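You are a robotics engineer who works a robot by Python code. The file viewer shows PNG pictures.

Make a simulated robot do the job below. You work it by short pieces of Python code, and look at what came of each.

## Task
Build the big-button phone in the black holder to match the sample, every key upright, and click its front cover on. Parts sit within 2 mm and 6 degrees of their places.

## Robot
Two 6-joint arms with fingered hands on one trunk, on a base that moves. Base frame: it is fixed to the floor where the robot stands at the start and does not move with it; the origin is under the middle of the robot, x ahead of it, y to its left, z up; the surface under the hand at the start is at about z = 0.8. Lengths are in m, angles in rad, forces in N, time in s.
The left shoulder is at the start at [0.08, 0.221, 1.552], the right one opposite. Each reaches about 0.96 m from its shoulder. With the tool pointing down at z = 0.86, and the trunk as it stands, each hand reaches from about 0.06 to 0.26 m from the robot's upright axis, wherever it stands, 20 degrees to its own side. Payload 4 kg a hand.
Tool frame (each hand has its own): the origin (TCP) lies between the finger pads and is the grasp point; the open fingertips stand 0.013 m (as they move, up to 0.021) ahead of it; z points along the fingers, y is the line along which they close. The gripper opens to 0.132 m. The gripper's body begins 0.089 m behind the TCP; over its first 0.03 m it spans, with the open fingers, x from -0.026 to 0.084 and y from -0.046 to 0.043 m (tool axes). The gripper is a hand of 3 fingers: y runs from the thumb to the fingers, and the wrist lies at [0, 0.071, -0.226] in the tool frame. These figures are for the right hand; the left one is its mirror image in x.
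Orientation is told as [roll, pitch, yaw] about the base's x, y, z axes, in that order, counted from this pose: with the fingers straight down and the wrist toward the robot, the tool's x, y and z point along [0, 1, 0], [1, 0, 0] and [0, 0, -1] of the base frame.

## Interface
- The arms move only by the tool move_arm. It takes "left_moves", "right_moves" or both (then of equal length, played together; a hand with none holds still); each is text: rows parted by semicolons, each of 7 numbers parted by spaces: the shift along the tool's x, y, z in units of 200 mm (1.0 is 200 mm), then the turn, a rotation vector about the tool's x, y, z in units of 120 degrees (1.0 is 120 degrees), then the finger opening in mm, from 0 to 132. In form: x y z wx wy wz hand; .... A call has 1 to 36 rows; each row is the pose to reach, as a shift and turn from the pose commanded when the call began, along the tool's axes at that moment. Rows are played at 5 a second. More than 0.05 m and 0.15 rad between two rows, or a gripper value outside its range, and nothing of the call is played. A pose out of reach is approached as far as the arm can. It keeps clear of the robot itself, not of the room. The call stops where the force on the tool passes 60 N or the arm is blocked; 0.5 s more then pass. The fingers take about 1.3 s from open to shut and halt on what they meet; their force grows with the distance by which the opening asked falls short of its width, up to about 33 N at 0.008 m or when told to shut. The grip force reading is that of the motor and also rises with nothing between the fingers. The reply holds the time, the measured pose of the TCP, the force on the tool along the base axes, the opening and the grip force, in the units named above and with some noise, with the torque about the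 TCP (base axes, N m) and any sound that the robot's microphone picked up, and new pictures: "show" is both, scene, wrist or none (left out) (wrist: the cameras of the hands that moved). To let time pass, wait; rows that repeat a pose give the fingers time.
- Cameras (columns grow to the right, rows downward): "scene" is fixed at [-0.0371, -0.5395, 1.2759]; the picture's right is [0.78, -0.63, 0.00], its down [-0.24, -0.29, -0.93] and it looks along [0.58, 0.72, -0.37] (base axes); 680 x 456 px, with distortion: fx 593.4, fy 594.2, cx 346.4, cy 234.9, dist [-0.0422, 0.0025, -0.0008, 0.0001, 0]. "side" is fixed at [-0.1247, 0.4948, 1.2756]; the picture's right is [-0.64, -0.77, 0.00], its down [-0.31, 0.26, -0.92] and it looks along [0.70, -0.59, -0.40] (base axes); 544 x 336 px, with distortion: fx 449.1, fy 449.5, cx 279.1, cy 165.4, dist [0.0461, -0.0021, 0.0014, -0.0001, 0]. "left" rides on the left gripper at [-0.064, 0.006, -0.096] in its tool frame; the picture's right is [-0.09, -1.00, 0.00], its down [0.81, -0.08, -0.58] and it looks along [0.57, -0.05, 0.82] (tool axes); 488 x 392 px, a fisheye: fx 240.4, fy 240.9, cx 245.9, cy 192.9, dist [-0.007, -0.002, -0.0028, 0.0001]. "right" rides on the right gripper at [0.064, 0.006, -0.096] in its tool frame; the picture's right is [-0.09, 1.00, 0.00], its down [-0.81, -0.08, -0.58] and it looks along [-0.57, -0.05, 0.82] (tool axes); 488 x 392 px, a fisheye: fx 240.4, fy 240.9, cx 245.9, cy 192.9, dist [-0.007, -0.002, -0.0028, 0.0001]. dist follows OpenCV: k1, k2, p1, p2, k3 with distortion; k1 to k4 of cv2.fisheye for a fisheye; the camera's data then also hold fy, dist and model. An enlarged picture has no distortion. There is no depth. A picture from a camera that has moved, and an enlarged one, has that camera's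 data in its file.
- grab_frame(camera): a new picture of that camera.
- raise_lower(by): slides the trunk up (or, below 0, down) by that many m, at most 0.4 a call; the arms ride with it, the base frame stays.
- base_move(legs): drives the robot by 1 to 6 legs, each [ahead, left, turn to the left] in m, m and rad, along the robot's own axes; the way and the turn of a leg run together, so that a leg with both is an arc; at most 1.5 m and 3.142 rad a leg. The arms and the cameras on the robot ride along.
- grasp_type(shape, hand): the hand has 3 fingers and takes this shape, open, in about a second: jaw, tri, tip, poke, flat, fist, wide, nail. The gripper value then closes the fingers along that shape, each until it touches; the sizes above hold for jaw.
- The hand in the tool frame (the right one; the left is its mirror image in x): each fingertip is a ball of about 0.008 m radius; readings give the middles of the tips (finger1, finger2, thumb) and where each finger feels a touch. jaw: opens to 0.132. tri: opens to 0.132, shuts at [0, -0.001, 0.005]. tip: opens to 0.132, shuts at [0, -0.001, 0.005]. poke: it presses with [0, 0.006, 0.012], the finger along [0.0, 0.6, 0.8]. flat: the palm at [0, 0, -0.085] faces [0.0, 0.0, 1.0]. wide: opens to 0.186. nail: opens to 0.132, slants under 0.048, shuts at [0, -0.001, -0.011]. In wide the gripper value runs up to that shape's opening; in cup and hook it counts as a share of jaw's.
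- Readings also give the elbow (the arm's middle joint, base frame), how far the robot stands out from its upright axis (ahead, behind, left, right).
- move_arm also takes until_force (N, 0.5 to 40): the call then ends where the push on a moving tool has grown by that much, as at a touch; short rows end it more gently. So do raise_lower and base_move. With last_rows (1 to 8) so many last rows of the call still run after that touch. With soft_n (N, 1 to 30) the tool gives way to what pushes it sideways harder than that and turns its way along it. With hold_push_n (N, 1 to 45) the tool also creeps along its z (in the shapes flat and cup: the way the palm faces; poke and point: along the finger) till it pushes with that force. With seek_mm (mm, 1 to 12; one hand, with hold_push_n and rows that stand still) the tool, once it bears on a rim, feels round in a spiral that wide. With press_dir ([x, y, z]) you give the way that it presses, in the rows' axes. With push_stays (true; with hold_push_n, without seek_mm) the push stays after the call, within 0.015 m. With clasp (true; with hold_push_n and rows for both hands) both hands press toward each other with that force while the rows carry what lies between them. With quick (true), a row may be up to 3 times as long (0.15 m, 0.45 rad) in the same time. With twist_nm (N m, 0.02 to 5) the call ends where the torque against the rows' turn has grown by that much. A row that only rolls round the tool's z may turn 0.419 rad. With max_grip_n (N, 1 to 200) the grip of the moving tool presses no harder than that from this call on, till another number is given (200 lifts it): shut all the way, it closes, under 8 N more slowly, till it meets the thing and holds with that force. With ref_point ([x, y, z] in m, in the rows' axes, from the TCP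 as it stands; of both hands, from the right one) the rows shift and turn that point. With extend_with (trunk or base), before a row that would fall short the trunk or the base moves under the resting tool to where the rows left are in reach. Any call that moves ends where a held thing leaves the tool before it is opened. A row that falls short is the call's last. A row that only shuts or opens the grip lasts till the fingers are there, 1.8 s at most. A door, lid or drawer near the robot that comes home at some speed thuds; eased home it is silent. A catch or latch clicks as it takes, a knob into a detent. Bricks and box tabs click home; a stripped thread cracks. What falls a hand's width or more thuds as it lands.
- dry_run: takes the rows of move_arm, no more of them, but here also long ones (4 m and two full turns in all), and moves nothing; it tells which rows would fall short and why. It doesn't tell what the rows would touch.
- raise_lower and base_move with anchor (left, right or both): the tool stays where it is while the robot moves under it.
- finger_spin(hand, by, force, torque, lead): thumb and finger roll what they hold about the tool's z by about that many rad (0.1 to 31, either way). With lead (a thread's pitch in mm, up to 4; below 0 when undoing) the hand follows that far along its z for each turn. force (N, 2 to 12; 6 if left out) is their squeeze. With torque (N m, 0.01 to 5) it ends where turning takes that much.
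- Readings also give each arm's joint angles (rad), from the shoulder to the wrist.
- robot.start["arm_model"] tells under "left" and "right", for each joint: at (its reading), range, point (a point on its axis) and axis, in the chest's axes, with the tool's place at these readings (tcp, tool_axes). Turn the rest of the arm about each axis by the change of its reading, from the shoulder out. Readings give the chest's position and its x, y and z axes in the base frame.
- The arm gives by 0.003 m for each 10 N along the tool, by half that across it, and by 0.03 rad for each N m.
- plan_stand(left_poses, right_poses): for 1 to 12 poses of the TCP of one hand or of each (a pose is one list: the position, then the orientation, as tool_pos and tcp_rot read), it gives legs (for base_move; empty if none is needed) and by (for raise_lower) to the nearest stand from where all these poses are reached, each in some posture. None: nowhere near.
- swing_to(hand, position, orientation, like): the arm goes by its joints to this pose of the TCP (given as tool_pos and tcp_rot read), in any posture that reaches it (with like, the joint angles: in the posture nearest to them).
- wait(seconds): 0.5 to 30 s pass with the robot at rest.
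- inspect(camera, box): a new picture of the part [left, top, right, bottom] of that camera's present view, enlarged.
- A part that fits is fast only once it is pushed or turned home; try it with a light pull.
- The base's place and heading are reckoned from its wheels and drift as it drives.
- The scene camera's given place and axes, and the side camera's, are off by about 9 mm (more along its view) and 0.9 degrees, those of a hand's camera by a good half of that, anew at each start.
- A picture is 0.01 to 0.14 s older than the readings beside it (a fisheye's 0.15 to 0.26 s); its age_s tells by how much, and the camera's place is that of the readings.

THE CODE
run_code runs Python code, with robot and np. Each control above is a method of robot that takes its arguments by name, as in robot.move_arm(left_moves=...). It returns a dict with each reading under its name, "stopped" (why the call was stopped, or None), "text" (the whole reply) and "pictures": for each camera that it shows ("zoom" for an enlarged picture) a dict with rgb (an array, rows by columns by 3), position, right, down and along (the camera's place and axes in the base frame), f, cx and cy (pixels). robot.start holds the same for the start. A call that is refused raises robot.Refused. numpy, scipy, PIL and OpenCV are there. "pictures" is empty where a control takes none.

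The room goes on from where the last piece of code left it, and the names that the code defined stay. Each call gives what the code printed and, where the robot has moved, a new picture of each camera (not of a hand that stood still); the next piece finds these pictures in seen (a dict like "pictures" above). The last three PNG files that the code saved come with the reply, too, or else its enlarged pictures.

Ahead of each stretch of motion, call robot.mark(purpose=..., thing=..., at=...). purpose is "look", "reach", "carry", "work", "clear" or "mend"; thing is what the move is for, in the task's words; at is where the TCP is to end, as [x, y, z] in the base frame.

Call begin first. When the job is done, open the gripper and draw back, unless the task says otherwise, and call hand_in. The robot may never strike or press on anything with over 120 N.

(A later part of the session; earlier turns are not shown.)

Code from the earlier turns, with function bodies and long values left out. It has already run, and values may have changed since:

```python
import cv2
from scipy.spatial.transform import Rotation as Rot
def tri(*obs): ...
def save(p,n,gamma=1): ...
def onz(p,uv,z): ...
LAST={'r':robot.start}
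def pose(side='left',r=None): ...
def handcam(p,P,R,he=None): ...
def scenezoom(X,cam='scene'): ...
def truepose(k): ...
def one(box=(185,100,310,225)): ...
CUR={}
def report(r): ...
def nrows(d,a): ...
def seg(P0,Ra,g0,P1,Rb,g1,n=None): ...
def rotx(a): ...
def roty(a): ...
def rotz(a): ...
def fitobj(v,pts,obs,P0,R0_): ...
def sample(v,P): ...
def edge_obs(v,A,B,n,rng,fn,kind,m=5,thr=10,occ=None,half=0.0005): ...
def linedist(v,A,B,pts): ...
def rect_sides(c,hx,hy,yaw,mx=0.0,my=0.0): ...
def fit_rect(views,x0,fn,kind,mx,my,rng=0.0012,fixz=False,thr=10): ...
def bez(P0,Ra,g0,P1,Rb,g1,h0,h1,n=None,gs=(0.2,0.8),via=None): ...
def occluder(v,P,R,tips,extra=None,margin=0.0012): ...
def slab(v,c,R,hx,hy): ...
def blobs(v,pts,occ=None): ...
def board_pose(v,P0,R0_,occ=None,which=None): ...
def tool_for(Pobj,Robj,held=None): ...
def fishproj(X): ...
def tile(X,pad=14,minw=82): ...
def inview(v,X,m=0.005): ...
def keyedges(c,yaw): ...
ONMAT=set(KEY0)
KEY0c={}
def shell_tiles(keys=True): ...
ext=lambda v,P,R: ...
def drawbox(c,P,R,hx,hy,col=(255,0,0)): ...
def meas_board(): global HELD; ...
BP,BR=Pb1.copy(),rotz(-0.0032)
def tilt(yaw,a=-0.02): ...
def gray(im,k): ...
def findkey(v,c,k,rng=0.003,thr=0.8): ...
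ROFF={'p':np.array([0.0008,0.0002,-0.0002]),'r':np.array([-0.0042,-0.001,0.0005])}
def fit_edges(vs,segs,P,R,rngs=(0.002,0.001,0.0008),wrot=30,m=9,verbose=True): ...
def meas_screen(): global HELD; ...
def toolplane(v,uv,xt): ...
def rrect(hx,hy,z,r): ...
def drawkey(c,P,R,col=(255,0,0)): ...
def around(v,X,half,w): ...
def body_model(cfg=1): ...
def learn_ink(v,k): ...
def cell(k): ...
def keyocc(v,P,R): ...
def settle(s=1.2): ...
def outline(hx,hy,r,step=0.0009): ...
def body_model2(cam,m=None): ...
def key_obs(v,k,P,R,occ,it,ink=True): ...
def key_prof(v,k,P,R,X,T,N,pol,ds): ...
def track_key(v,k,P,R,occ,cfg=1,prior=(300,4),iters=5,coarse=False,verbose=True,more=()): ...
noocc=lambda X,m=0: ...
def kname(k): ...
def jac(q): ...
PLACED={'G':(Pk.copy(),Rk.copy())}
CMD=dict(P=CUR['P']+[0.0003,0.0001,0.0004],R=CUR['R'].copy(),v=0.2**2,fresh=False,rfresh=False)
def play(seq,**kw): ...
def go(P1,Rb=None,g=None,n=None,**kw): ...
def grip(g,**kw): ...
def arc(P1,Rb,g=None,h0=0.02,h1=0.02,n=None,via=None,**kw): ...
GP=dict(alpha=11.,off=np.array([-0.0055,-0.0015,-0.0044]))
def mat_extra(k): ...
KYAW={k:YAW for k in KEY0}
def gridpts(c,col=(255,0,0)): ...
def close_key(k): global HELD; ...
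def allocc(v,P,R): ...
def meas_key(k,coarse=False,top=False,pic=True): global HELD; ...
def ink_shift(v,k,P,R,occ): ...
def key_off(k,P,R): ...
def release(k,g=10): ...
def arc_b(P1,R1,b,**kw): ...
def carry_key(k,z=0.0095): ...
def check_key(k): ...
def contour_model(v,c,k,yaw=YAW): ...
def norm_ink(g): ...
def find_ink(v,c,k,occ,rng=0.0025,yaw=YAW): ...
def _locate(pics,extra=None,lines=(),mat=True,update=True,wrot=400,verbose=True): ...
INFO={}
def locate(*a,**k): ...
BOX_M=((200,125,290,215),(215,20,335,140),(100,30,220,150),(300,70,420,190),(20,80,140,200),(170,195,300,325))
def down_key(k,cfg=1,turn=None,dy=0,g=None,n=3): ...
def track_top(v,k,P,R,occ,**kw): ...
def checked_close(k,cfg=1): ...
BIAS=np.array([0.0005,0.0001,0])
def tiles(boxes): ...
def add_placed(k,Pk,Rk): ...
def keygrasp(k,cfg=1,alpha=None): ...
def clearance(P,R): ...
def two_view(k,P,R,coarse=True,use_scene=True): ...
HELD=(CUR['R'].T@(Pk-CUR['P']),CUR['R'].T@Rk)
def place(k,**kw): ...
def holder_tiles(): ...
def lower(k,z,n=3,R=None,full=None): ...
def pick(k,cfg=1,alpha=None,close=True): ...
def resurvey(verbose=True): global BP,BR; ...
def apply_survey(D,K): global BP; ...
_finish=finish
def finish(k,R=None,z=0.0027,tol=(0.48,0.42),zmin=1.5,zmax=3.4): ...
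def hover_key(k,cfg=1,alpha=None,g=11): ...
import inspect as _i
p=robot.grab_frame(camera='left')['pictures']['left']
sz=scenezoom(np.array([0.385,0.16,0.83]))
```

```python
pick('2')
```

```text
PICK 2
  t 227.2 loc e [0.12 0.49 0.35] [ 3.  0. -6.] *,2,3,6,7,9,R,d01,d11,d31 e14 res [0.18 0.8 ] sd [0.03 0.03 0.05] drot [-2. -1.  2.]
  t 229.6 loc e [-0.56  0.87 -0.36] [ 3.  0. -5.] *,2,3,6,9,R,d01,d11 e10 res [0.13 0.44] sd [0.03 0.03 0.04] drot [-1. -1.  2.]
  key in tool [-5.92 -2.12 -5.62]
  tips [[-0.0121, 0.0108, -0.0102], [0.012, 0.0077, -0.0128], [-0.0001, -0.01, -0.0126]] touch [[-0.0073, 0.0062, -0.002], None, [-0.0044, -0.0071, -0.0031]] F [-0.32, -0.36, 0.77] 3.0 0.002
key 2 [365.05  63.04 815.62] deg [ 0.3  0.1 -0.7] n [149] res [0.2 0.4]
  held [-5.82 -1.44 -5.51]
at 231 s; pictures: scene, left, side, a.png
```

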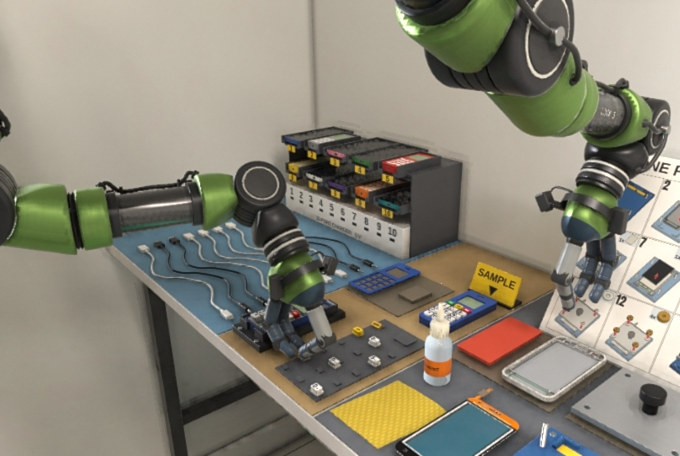

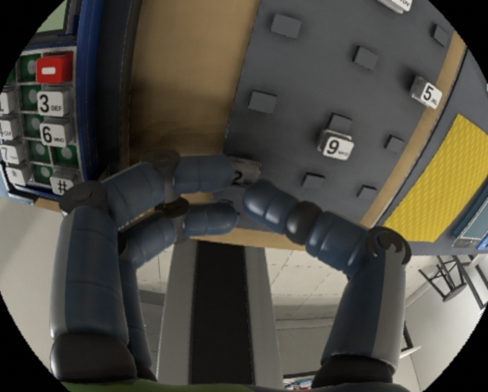

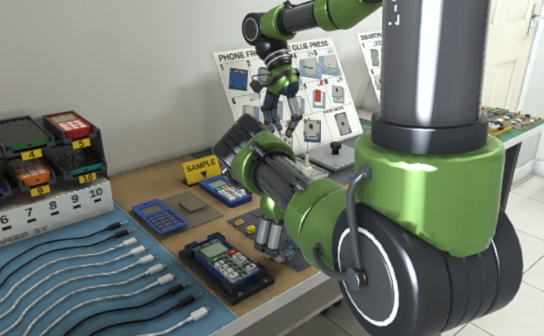

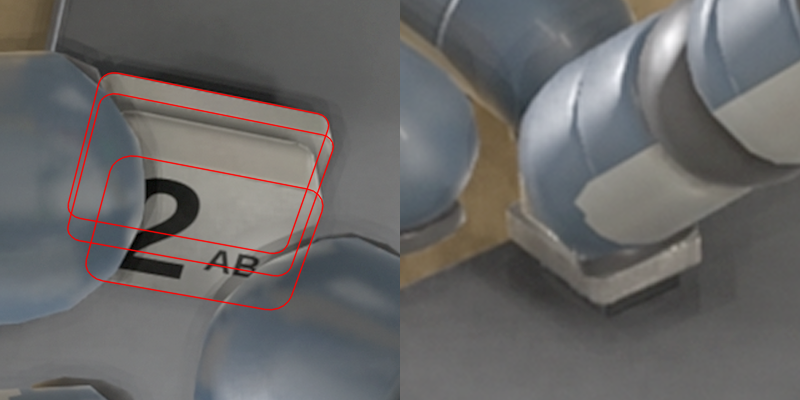

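```python
Pk,Rk,foot=carry_key('2',z=0.0105)
dev=np.degrees(Rot.from_matrix(Rk@BR.T).as_rotvec());print(dev)
R_=None
if abs(dev[2])>1.3 or np.abs(dev[:2]).max()>2.5: R_=BR@HELD[1].T
o=lower('2',0.0042,R=R_)
```

```text
t 235.0 loc e [-0.12 -0.96 -0.5 ] [ 1.  2. -4.] #,3,G,R,d41 e38 res [0.08 0.18] sd [0.03 0.03 0.06] drot [-0. -0. -1.]
key 2 [394.76 160.31 840.36] deg [ 0.3 -2.  -0. ] n [149] res [0.18 0.4 ]
  held [-5.73 -1.4  -5.39] top off [-0.21 -0.98  9.86] foot off [ 0.07 -0.94  9.86] deg [ 0.3 -2.  -0. ]
[ 0.2648 -2.0029 -0.0135]
  cmd [-0.04  0.5  -5.89]
  t 237.1 loc e [ 0.14 -0.38  0.18] [ 1.  1. -3.] #,3,G,R,d41 e39 res [0.08 0.14] sd [0.03 0.02 0.06] drot [-0. -0. -0.]
  shift in hand [ 0.01 -0.  ]
  held [-5.73 -1.4  -5.39] top off [-0.06 -0.41  4.38] foot off [ 0.22 -0.37  4.38] deg [ 0.3 -2.  -0. ]
  OFF [ 0.14 -0.38  4.38] F [0.01, -0.16, 0.21]
at 237 s; pictures: scene, left, side, a.png
```

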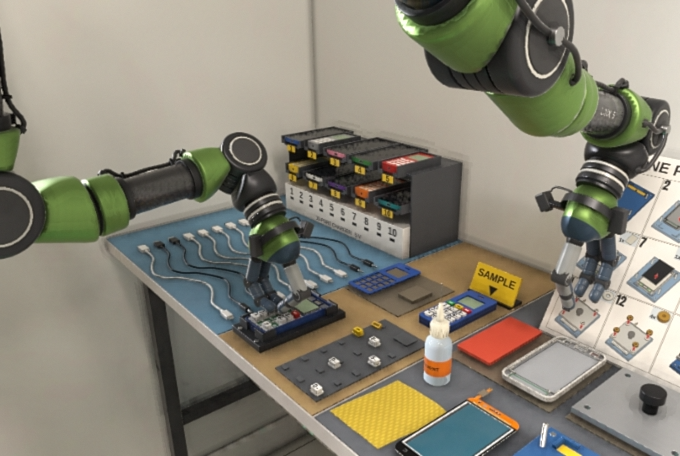

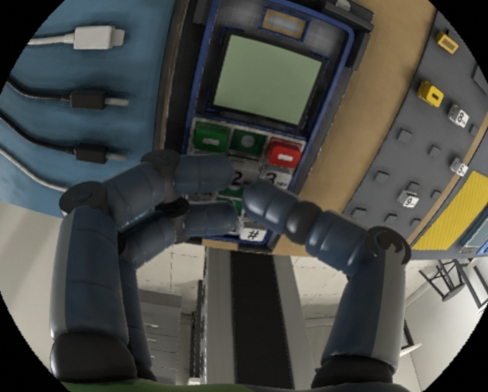

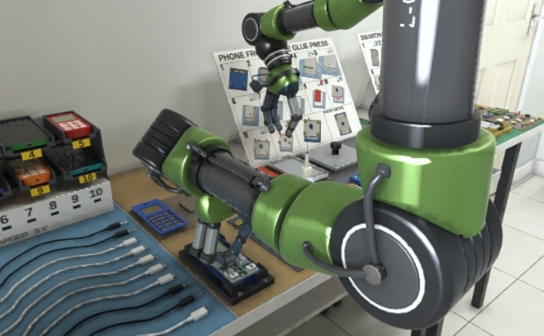

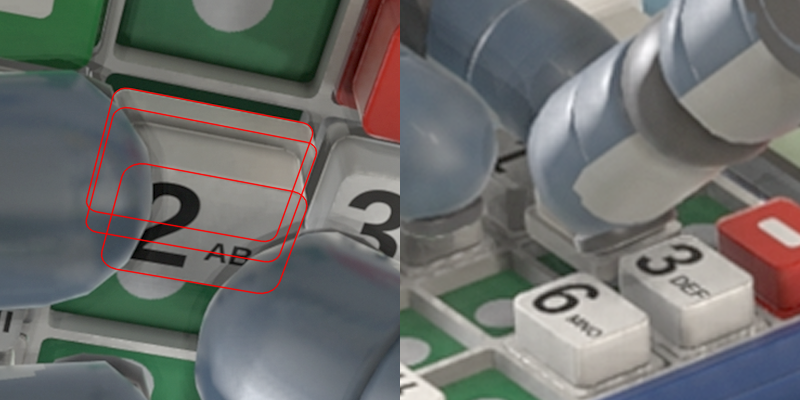

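```python
Pk,Rk=release('2',g=9)
```

```text
t 238.6 loc e [ 0.11 -0.26  0.14] [ 1.  1. -3.] #,G,R,d41 e39 res [0.08 0.17] sd [0.03 0.03 0.06] drot [-0. -0. -0.]
  placed 2 off [-0.15 -0.2   0.  ]
at 239 s; pictures: scene, left, side, k9.png
```

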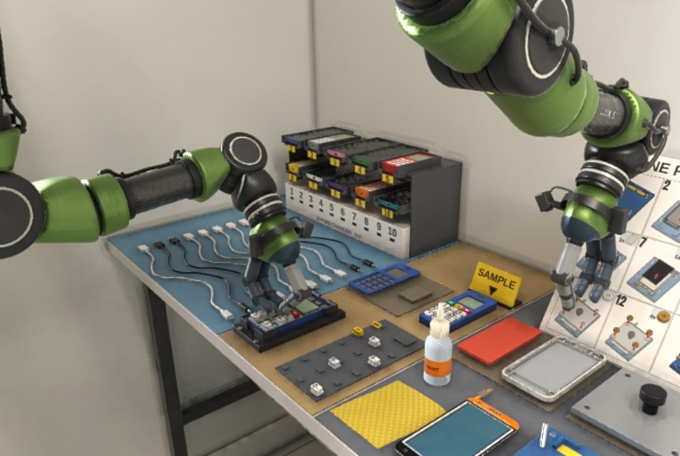

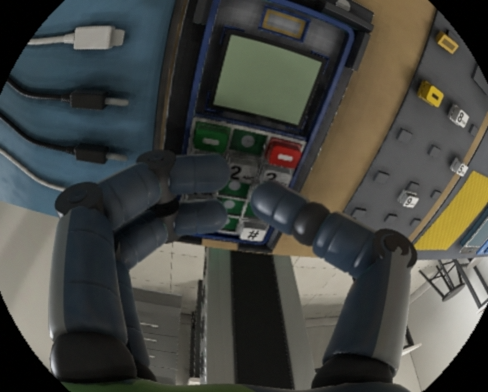

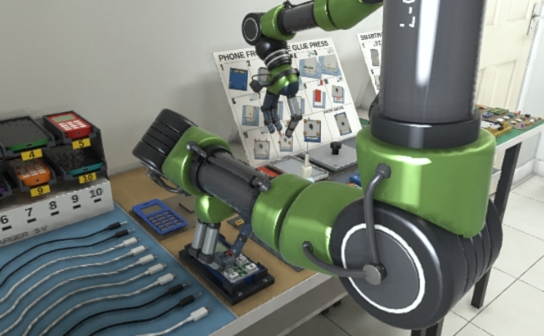

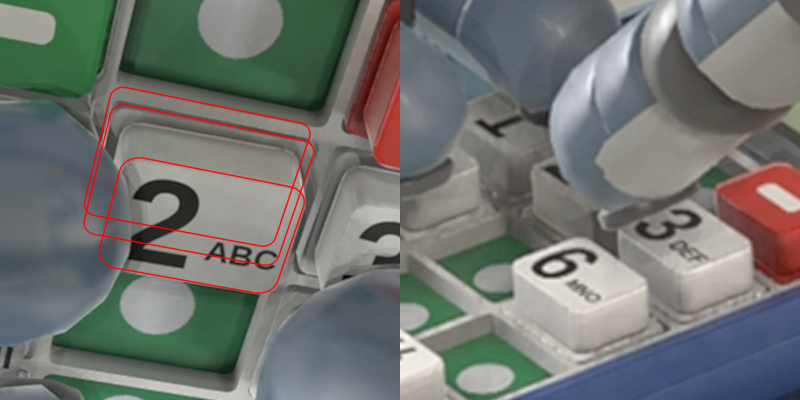

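```python
p9=tile([KEY0c['9']],minw=82);v9a=handcam(p9,CUR['P'],CUR['R'])
uv9a=find_ink(v9a,KEY0c['9'],'9',lambda X,m=0:False,0.0025,KYAW['9']);print(uv9a, None if uv9a is None else (onz(v9a,uv9a,KEY0c['9'][2])-KEY0c['9'])*1000)
ONMAT.discard('9')
k='9';Pg,Rg=keygrasp(k);robot.mark(purpose='reach',thing=kname(k),at=[float(a) for a in Pg])
arc_b(Pg+[0,0,0.009],Rg,-BIAS,g=11,h0=0.022,h1=0.022);settle()
ts=tiles(BOX_M)+[one((330,0,470,140))];locate(ts,lines=('scr','mat'))
v9b=handcam(ts[0],CUR['P'],CUR['R']);occ=occluder(v9b,CUR['P'],CUR['R'],LAST['r']['left_fingertips'],margin=0.0004)
uv9b=find_ink(v9b,KEY0c['9'],'9',occ,0.0025,KYAW['9']);print((onz(v9b,uv9b,KEY0c['9'][2])-KEY0c['9'])*1000)
if uv9a is not None: print(tri((v9a,uv9a),(v9b,uv9b)))
Pk,Rk=two_view('9',KEY0c['9'].copy(),rotz(KYAW['9']),coarse=False)
```

```text
[205.2784 242.7673] [-0.2689 -1.3301  0.    ]
  t 242.6 loc e [1.05 0.21 0.29] [-0. -6.  1.] #,0,5,d12 e24 res [0.18 0.3 ] sd [0.04 0.04 0.05] drot [-1. -1.  0.]
[-0.3978  0.0365  0.    ]
(array([0.3888, 0.0235, 0.813 ]), [4.5726756340313136e-05, 4.572675634028296e-05])
key 9 [388.52  23.39 812.58] deg [0.2 0.4 1. ] n [170] res [0.2 0.4]
key 9 [388.83  23.51 813.1 ] deg [0.2 0.1 1. ] n [169, 168] res [0.2  0.45]
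at 243 s; pictures: scene, left, side, a.png
```

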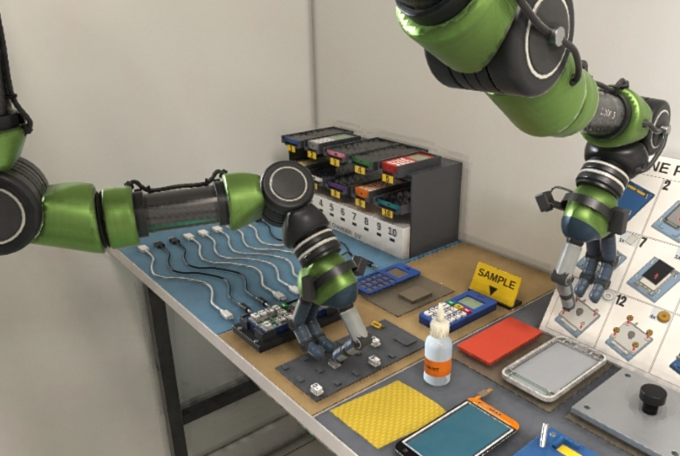

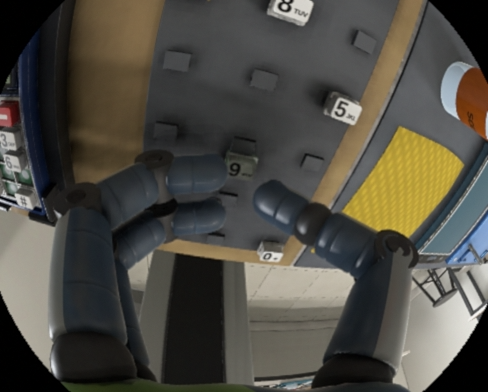

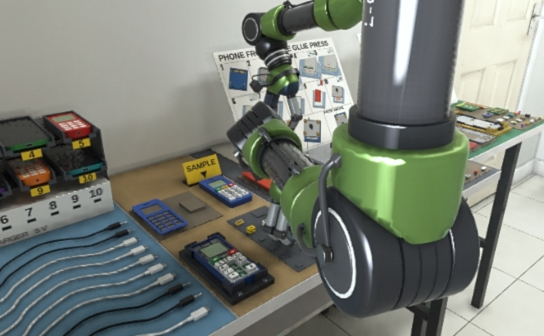

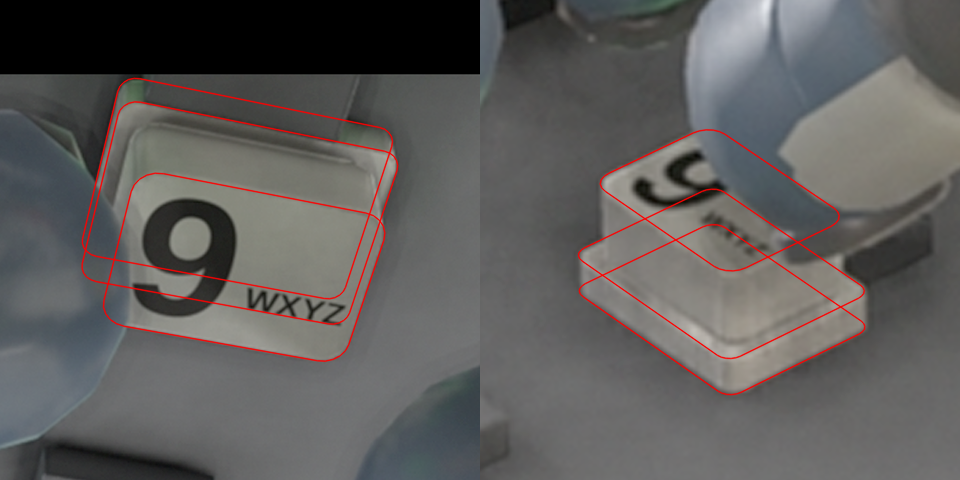

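```python
KEY0c['9']=np.array([0.38875,0.02348,0.8129]);ONMAT.add('9');k='9'
for i in range(3):
    if i: CMD['P']=CMD['P']+0.6*(CUR['P']-CMD['P'])
    t=down_key(k,1,n=3 if i==0 else 1);e=(t-GP['off'])*1000
    if -0.8<e[2]<0.7 and abs(e[0])<1.3 and abs(e[1])<1.1: break
else: raise RuntimeError('no good grasp pose')
print(LAST['r']['left_mean force'])
checked_close(k,1)
```

```text
t 244.7 loc e [-0.09 -0.05  0.38] [-0. -4.  1.] #,0,5,9,d12 e16 res [0.2  0.34] sd [0.03 0.03 0.04] drot [-1. -1.  1.]
  key in tool [-5.63 -1.15 -4.9 ]
[0.05, -0.15, 0.21]
  tips [[-0.0116, 0.011, -0.0099], [0.0122, 0.0072, -0.0129], [0.0002, -0.0102, -0.0121]] touch [[-0.007, 0.0063, -0.0031], None, [-0.0045, -0.0071, -0.0021]] F [-0.19, -0.17, 0.07] 2.7 0.0017
key 9 [388.17  23.3  812.94] deg [ 0.2 -0.9  3.6] n [129] res [0.19 0.43]
  held [-5.03 -1.22 -4.92]
at 246 s; pictures: scene, left, side, a.png
```

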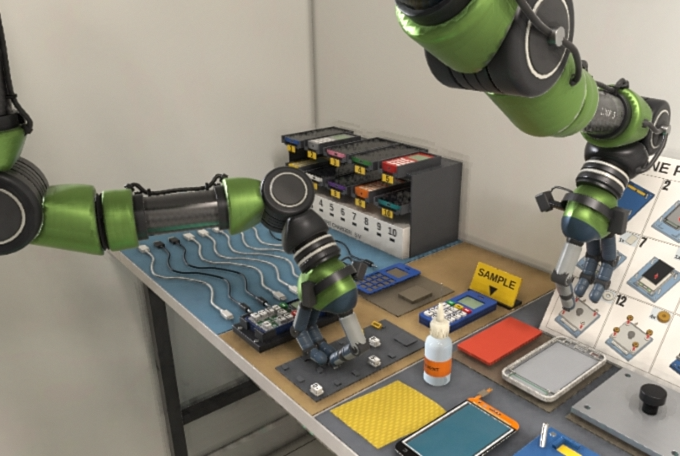

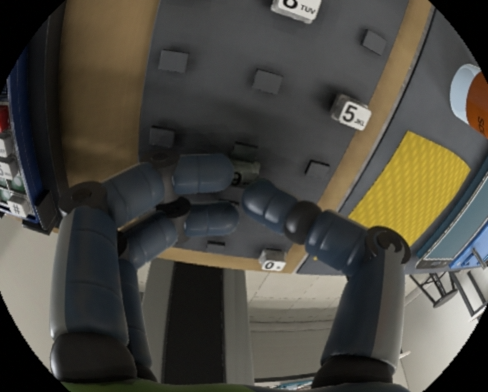

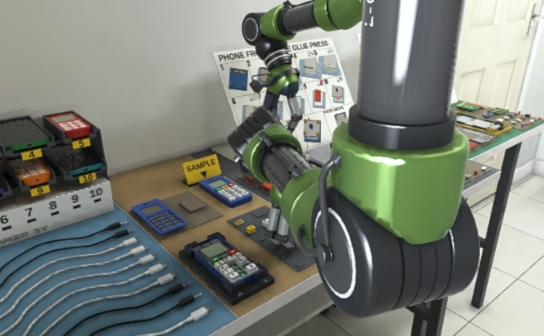

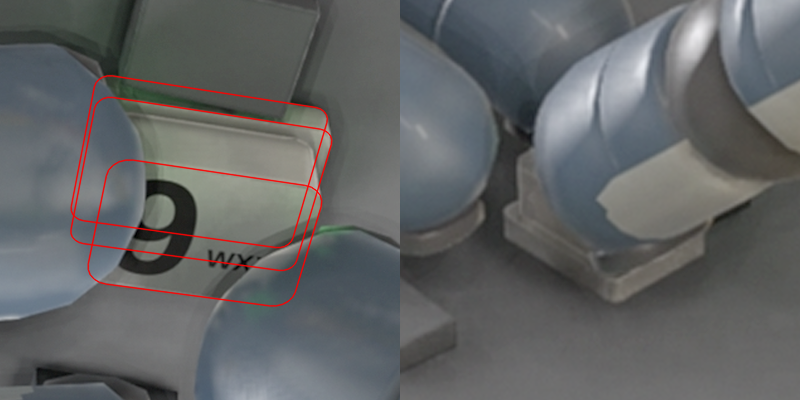

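```python
place('9',z=0.0036,zmin=2.8,zmax=4.5)
```

```text
t 250.2 loc e [-0.59 -0.35  0.69] [-2.  2. -1.] 1,2,3,6,G,R,d21,d41 e17 res [0.08 0.35] sd [0.03 0.03 0.09] drot [-0. -0. -1.]
key 9 [368.34 144.02 840.68] deg [ 0.2 -1.5 -0.3] n [137] res [0.15 0.31]
  held [-5.03 -1.23 -4.92] top off [-0.58 -0.35 10.18] foot off [-0.37 -0.32 10.18] deg [ 0.2 -1.5 -0.3]
  cmd [ 0.2   0.19 -6.31]
  t 252.6 loc e [ 0.1   0.24 -1.25] [-3. -1. -1.] #,1,2,3,6,G,R,d21,d41 e17 res [0.1  0.32] sd [0.02 0.02 0.05] drot [-0. -0. -1.]
  shift in hand [-0.01 -0.  ]
  held [-5.03 -1.23 -4.92] top off [-0.06  0.23  2.37] foot off [0.17 0.25 2.37] deg [ 0.2 -1.6 -0.3]
  OFF [0.1  0.25 2.37] F [0.22, 0.0, 0.04]
  cmd [-0.02 -0.05  1.23]
  t 254.3 loc e [ 0.36 -0.51 -0.5 ] [-3. -1. -1.] #,1,2,3,6,G,R,d21,d41 e17 res [0.11 0.34] sd [0.02 0.02 0.05] drot [-0.  0. -1.]
  shift in hand [-0.25 -0.68]
  held [-5.03 -1.23 -4.92] top off [ 0.22 -0.48  3.87] foot off [ 0.45 -0.46  3.87] deg [ 0.2 -1.6 -0.3]
  OFF [ 0.38 -0.46  3.87] F [-0.21, -0.15, -0.02]
  cmd [-0.06  0.46 -0.32]
  t 255.8 loc e [ 0.45 -0.11  0.42] [-3. -1. -1.] #,1,2,3,6,G,R,d21,d41 e17 res [0.12 0.31] sd [0.03 0.02 0.05] drot [-0.  0. -1.]
  shift in hand [-0.25 -0.68]
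  held [-5.03 -1.23 -4.92] top off [0.34 0.24 4.33] foot off [0.57 0.27 4.34] deg [ 0.2 -1.6 -0.3]
  OFF [0.51 0.26 4.33] F [0.07, -0.1, -0.2]
  cmd [-0.51 -0.17 -0.2 ]
  t 257.4 loc e [0.81 0.08 0.49] [-3. -1. -1.] #,1,2,3,6,G,R,d21,d41 e17 res [0.1 0.3] sd [0.02 0.02 0.05] drot [-0. -0. -1.]
  shift in hand [0.06 0.67]
  held [-5.03 -1.23 -4.92] top off [0.3  0.23 4.29] foot off [0.53 0.26 4.29] deg [ 0.2 -1.6 -0.3]
  OFF [0.46 0.25 4.29] F [0.0, 0.09, -0.12]
  t 259.2 loc e [0.68 0.07 0.44] [-3. -1. -1.] #,1,2,3,6,G,R,d21,d41 e17 res [0.11 0.31] sd [0.03 0.02 0.05] drot [-0.  0. -1.]
  placed 9 off [-0.4  -0.28  0.  ]
at 259 s; pictures: scene, left, side, a.png, k10.png
```

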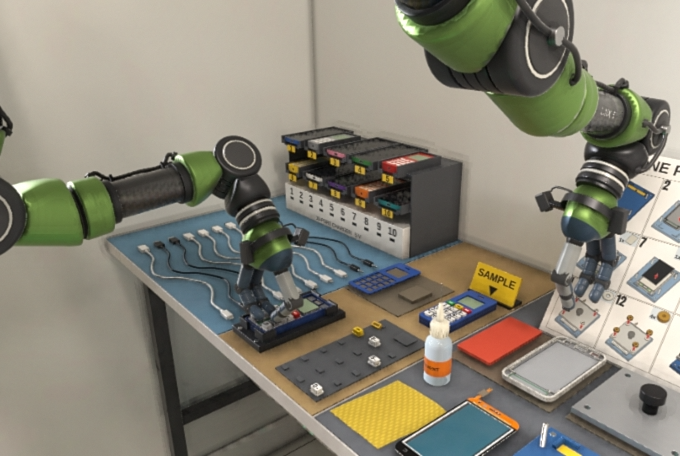

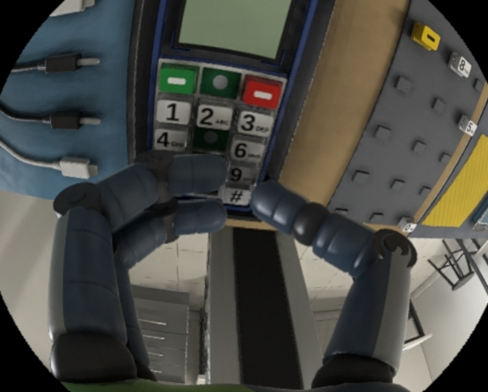

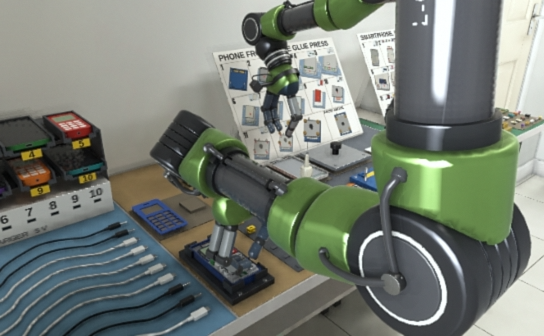

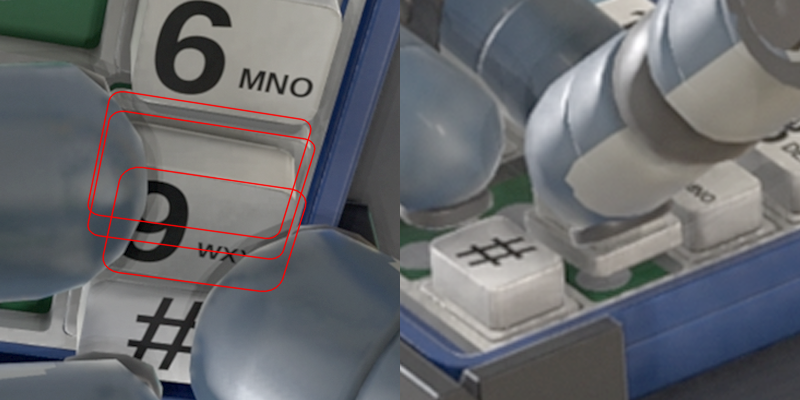

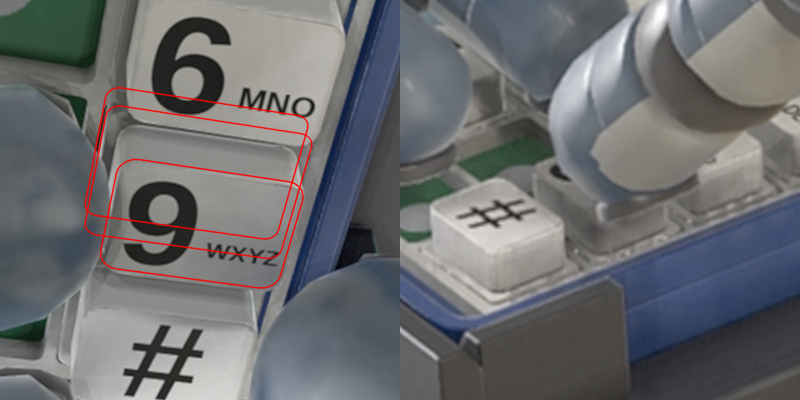

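```python
pick('Y')
```

```text
PICK Y
  t 263.2 loc e [-0.01  0.63  0.34] [ 0. -1.  1.] 8,Y e51 res [0.09 0.21] sd [0.03 0.03 0.05] drot [-0. -1.  2.]
Traceback (most recent call last):
  File "code92", line 23, in pick
    t=down_key(k,cfg,n=3 if i==0 else 1);e=(t-GP['off']*[cfg,1,1])*1000
  File "code85", line 13, in down_key
    locate(tiles(BOX_M),lines=('scr','mat'));t=CUR['R'].T@(KEY0c[k]-CUR['P']);print('  key in tool',np.round(t*1000,2));return t
    ~~~~~~^^^^^^^^^^^^^^^^^^^^^^^^^^^^^^^^^^
  File "code84", line 66, in locate
    P,R=_locate(*a,**k);e=P-CMD['P'];er=Rot.from_matrix(R@CMD['R'].T).as_rotvec()
        ~~~~~~~^^^^^^^^
  File "code84", line 61, in _locate
    assert len(po)+len(lo)>=4 and np.linalg.norm(P-Pr)<0.004 and np.abs(dr).max()<0.006 and sd.max()<0.2,'locate unreliable '+INFO['txt']
           ^^^^^^^^^^^^^^^^^^^^^^^^^^^^^^^^^^^^^^^^^^^^^^^^^^^^^^^^^^^^^^^^^^^^^^^^^^^^^^^^^^^^^^^^^^^^^
AssertionError: locate unreliable Y e44 res [0.39 0.94] sd [0.04 0.04 0.07] drot [-4. -6.  4.]
at 266 s; pictures: scene, left, side, 967_zoom.png, 968_zoom.png, 969_zoom.png
```

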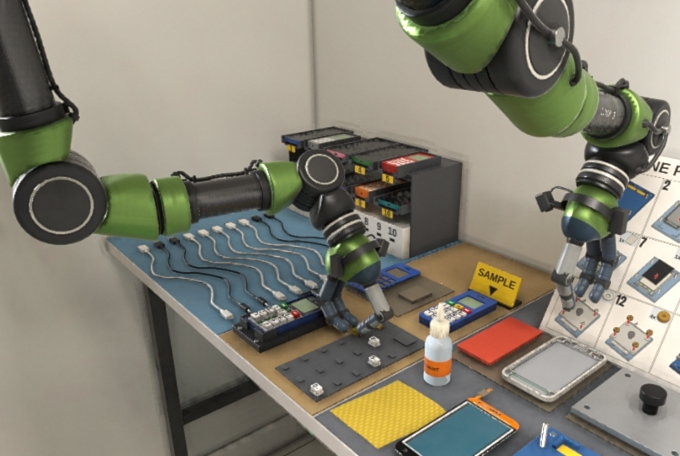

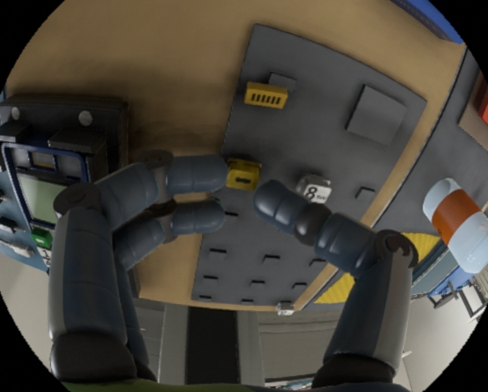

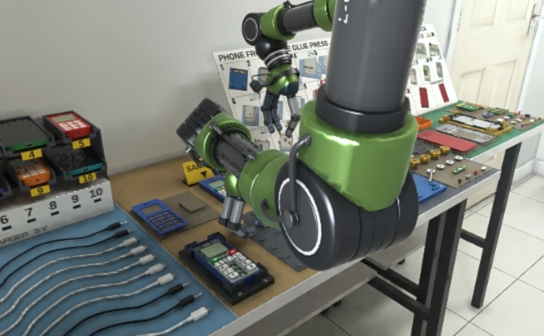

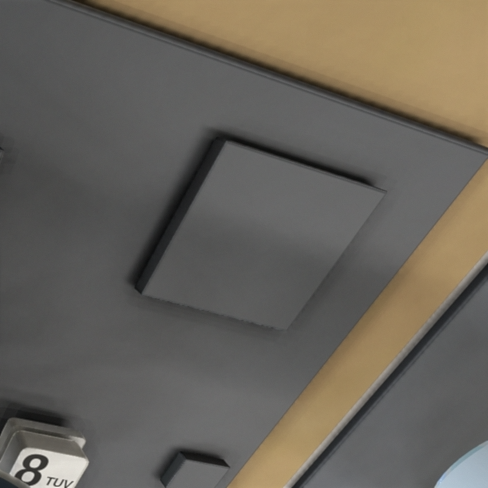

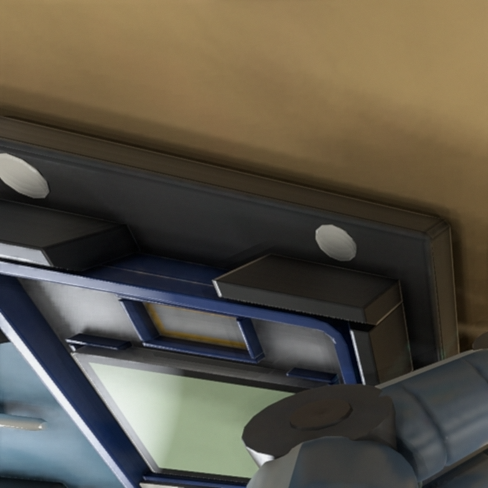

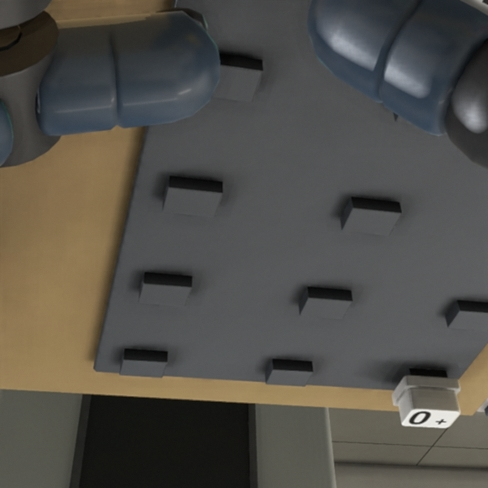

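```python
print(LAST['r']['left_mean force'],LAST['r']['left_fingertips'],LAST['r'].get('left_touch'))
ts=tiles(BOX_M)+[one((275,150,357,232)),one((245,265,327,347))]
for L in [('mat',),('scr',),('scr','mat')]:
    try:
        P,R=_locate(ts,lines=L,update=False);print(L,INFO['txt'],np.round((P-CMD['P'])*1000,2),'key in tool',np.round(R.T@(KEY0c['Y']-P)*1000,2))
    except AssertionError as e: print(L,e)
Pr,Rr=pose();Pr=Pr-ROFF['p'];print(np.round((Pr-CMD['P'])*1000,2))
pe_=one((225,52,307,134));save(pe_,'b.png',0.7)
Pk,Rk=two_view('Y',KEY0c['Y'].copy(),rotz(KYAW['Y']),coarse=False)
```

```text
[-0.23, -0.14, -0.03] [[-0.0117, 0.0124, -0.0106], [0.0118, 0.0142, -0.0109], [0.0005, -0.0145, -0.0114]] None
('mat',) Y e36 res [0.09 0.16] sd [0.03 0.03 0.07] drot [ 0. -1.  1.] [ 0.36  0.28 -0.25] key in tool [-5.1  -1.43 -5.51]
('scr',) Y e13 res [0.14 0.37] sd [0.12 0.04 0.15] drot [1. 0. 4.] [-0.57 -0.04 -1.55] key in tool [-6.   -1.35 -6.86]
('scr', 'mat') Y e49 res [0.34 1.  ] sd [0.04 0.04 0.07] drot [-4. -5.  4.] [ 0.22  0.17 -0.73] key in tool [-5.26 -1.42 -5.97]
[0.73 0.42 0.53]
key Y [465.01  61.79 815.88] deg [-0.4 -0.   0.2] n [137] res [0.17 0.36]
key Y [465.25  61.88 816.25] deg [-0.2  0.2  0.2] n [137, 51] res [0.17 0.35]
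at 266 s; pictures: b.png, a.png
```

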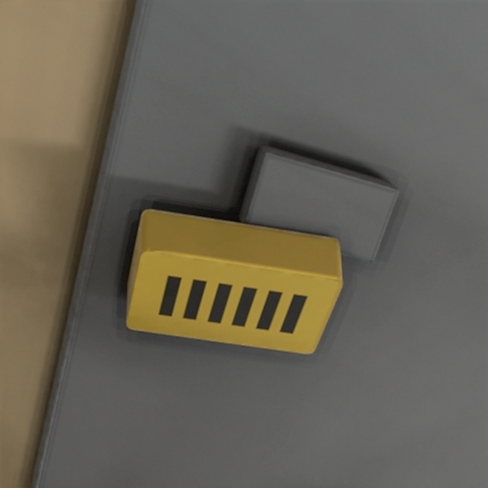

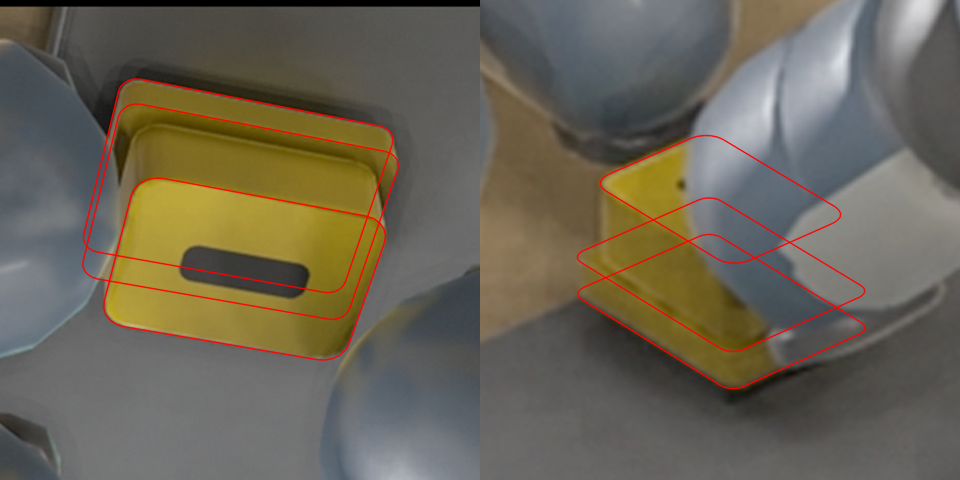

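```python
locate(ts,lines=('mat',));EV1=handcam(pe_,CUR['P'],CUR['R'])
checked_close('Y',1)
```

```text
t 265.5 loc e [ 0.36  0.28 -0.25] [ 1. -1.  0.] Y e36 res [0.09 0.16] sd [0.03 0.03 0.07] drot [ 0. -1.  1.]
  tips [[-0.0125, 0.0102, -0.0091], [0.0119, 0.0061, -0.0117], [-0.0003, -0.0099, -0.0111]] touch [[-0.0074, 0.0064, -0.0026], None, [-0.0037, -0.0074, -0.0025]] F [0.34, -0.96, 0.75] 2.4 0.0004
key Y [465.42  62.26 815.61] deg [-0.9  0.1 -1.6] n [103] res [0.14 0.38]
  held [-5.09 -1.26 -5.33]
at 267 s; pictures: scene, left, side, a.png
```

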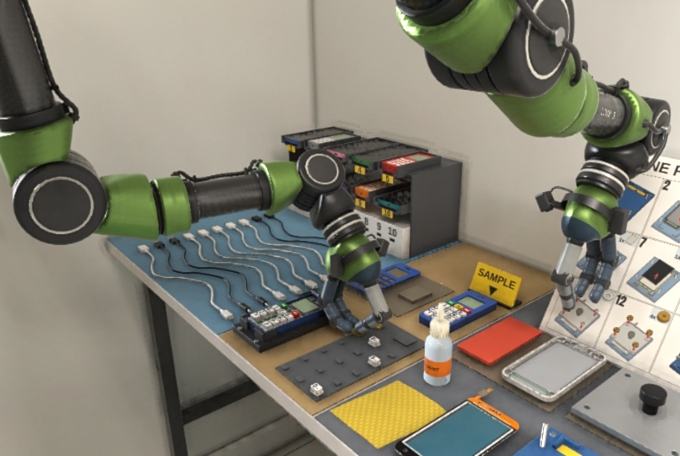

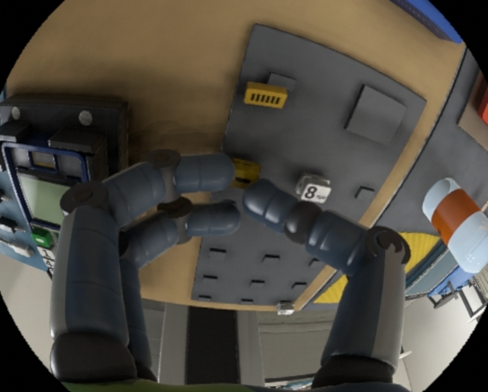

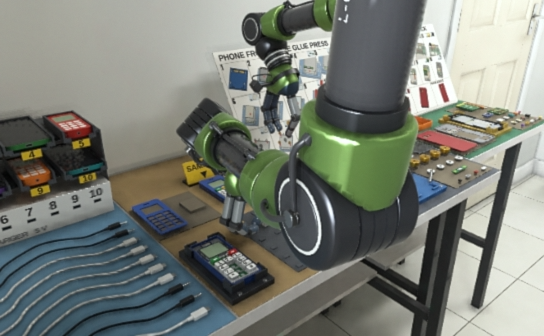

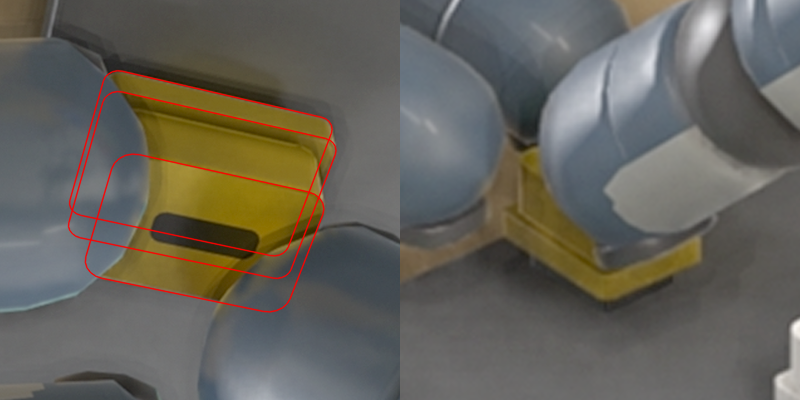

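```python
def place_mid(k,z=0.0042,tol=(0.48,0.45)):
    Pk,Rk,foot=carry_key(k,z=0.0105);R=None;dev=np.degrees(Rot.from_matrix(Rk@BR.T).as_rotvec())
    assert np.abs(dev).max()<14
    if abs(dev[2])>1.3 or np.abs(dev[:2]).max()>2.5: R=BR@HELD[1].T;print('  turning by',np.round(dev,1))
    full=None
    for i in range(5):
        o=lower(k,z,n=3 if i==0 else 1,R=R if i==0 else None,full=full)*1000
        full=np.array([abs(o[0])>tol[0],abs(o[1])>tol[1],not 1.5<o[2]<5.2])
        if not full.any(): break
    else: raise RuntimeError('not aligned')
    Pk,Rk=release(k,g=9);assert np.abs(Pk-cell(k)[0]).max()<0.00062,'check seat'
place_mid('Y')
```

```text
t 271.1 loc e [-0.8   0.37 -1.23] [-3.  5. -0.] #,9,R e46 res [0.06 0.15] sd [0.04 0.03 0.07] drot [0. 0. 1.]
key Y [407.24 161.47 839.66] deg [ 3.  -3.5 -0. ] n [105] res [0.12 0.36]
  held [-5.1  -1.42 -5.25] top off [-0.73  0.23  9.16] foot off [-0.24  0.64  9.19] deg [ 3.  -3.5 -0. ]
  turning by [ 3.  -3.5 -0. ]
  cmd [ 0.1  -0.33 -5.14]
  t 273.1 loc e [ 0.12 -0.14 -0.17] [-3.  4. -1.] #,2,9 e49 res [0.08 0.17] sd [0.04 0.02 0.06] drot [ 0.  1. -0.]
  shift in hand [-0.06 -0.16]
  held [-5.1  -1.42 -5.25] top off [ 0.14 -0.14  4.01] foot off [ 0.11 -0.16  4.01] deg [-0.1  0.2 -0.1]
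  OFF [ 0.12 -0.15  4.01] F [0.05, 0.0, 0.45]
  t 274.7 loc e [ 0.08 -0.18  0.02] [-0.  3. -1.] #,2,6,9 e49 res [0.05 0.22] sd [0.04 0.02 0.06] drot [-0.  1. -0.]
  placed Y off [-0.27 -0.    0.  ]
at 276 s; pictures: scene, left, side, a.png, k11.png
```

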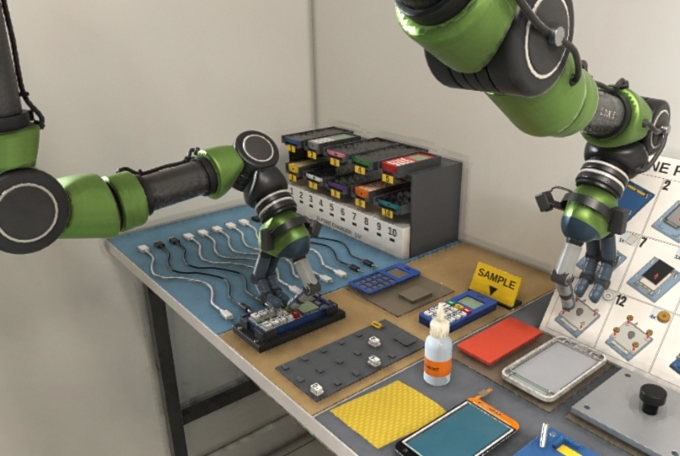

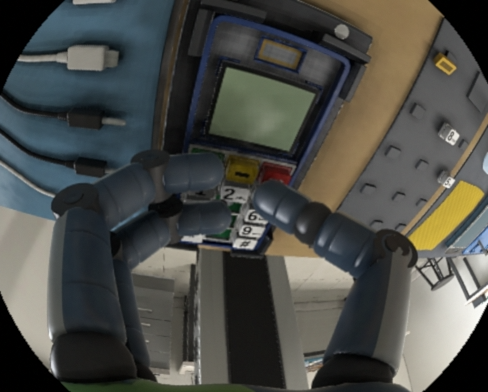

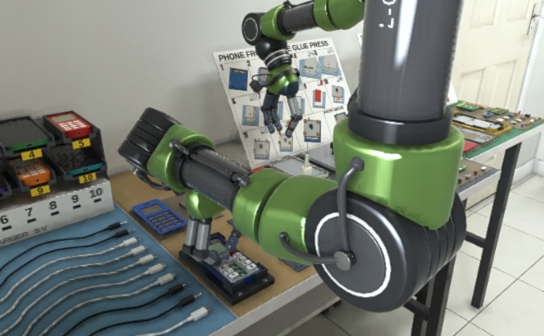

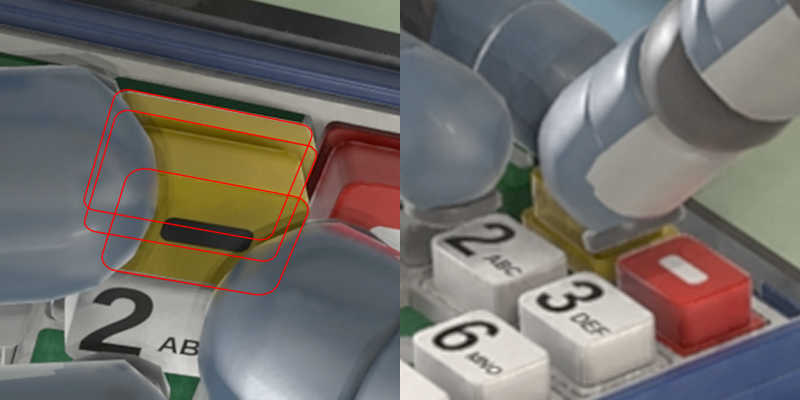

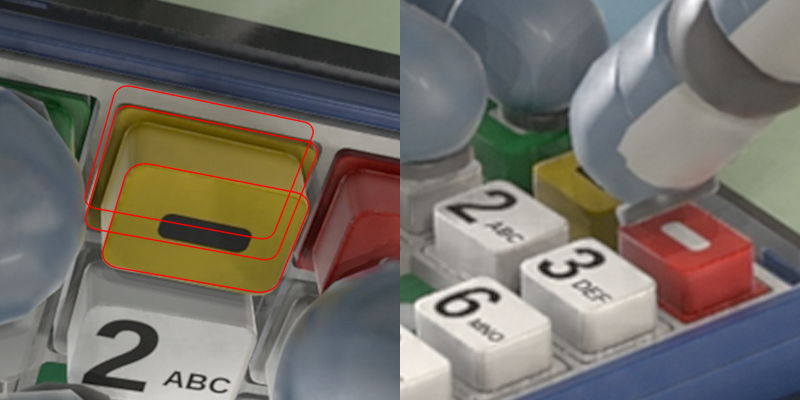

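```python
PK1=handcam(one((237,10,319,92)),CUR['P'],CUR['R']);save(PK1,'b.png',0.7)
EV2=handcam(one((403,22,485,104)),CUR['P'],CUR['R'])
def locate_m(ts):
    return locate(ts,lines=('mat',))
def hover_key(k,cfg=1,alpha=None,g=11):
    Pg,Rg=keygrasp(k,cfg,alpha);robot.mark(purpose='reach',thing=kname(k),at=[float(a) for a in Pg]);far=CMD['P'][1]>0.11
    arc_b(Pg+[0,0,0.008],Rg,-BIAS*far,g=g,h0=0.022 if far else 0.008,h1=0.02 if far else 0.008);settle()
    ts=tiles(BOX_M);locate_m(ts);c=[x for x in INFO['po'] if x[3]==k]
    assert c,'key not seen';d=onz(handcam(c[0][0],CUR['P'],CUR['R']),c[0][2],KEY0c[k][2])-KEY0c[k];assert np.abs(d).max()<0.0005
def down_key(k,cfg=1,turn=None,dy=0,g=None,n=3):
    Rg=CMD['R'] if turn is None else turn
    Pg=KEY0c[k]-Rg@(GP['off']*[cfg,1,1]+[0,dy,0])
    robot.mark(purpose='reach',thing=kname(k),at=[float(a) for a in Pg]);go(Pg,Rg,g,n=n);settle()
    locate_m(tiles(BOX_M));t=CUR['R'].T@(KEY0c[k]-CUR['P']);print('  key in tool',np.round(t*1000,2));return t
print('bottle clearance',clearance(*keygrasp('8')),clearance(*keygrasp('5')))
pick('8')
```

```text
bottle clearance 28.828189934406126 14.44227555093048
PICK 8
  t 280.2 loc e [-0.37 -0.44  0.6 ] [ 4. -1. -0.] 8 e34 res [0.12 0.23] sd [0.04 0.06 0.08] drot [-2.  1. -0.]
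  t 282.4 loc e [0.94 0.04 1.1 ] [ 3. -1. -0.] 8 e32 res [0.14 0.26] sd [0.03 0.05 0.08] drot [-2.  1. -0.]
  key in tool [-4.62 -1.01 -4.17]
  t 284.1 loc e [ 0.08 -0.38 -0.37] [ 3. -1. -0.] 8 e31 res [0.14 0.26] sd [0.03 0.05 0.07] drot [-2.  1. -0.]
  key in tool [-5.47 -0.82 -5.69]
  tips [[-0.0118, 0.0116, -0.0096], [0.0119, 0.0062, -0.0121], [0.0006, -0.0108, -0.0124]] touch [[-0.0069, 0.0048, -0.0023], None, [-0.004, -0.0083, -0.0018]] F [0.05, -0.06, 0.94] 2.9 0.0017
key 8 [465.13  23.63 815.71] deg [ 0.5 -0.6 -2.2] n [183] res [0.19 0.48]
  held [-5.14 -1.85 -5.5 ]
at 286 s; pictures: scene, left, side, b.png, a.png
```

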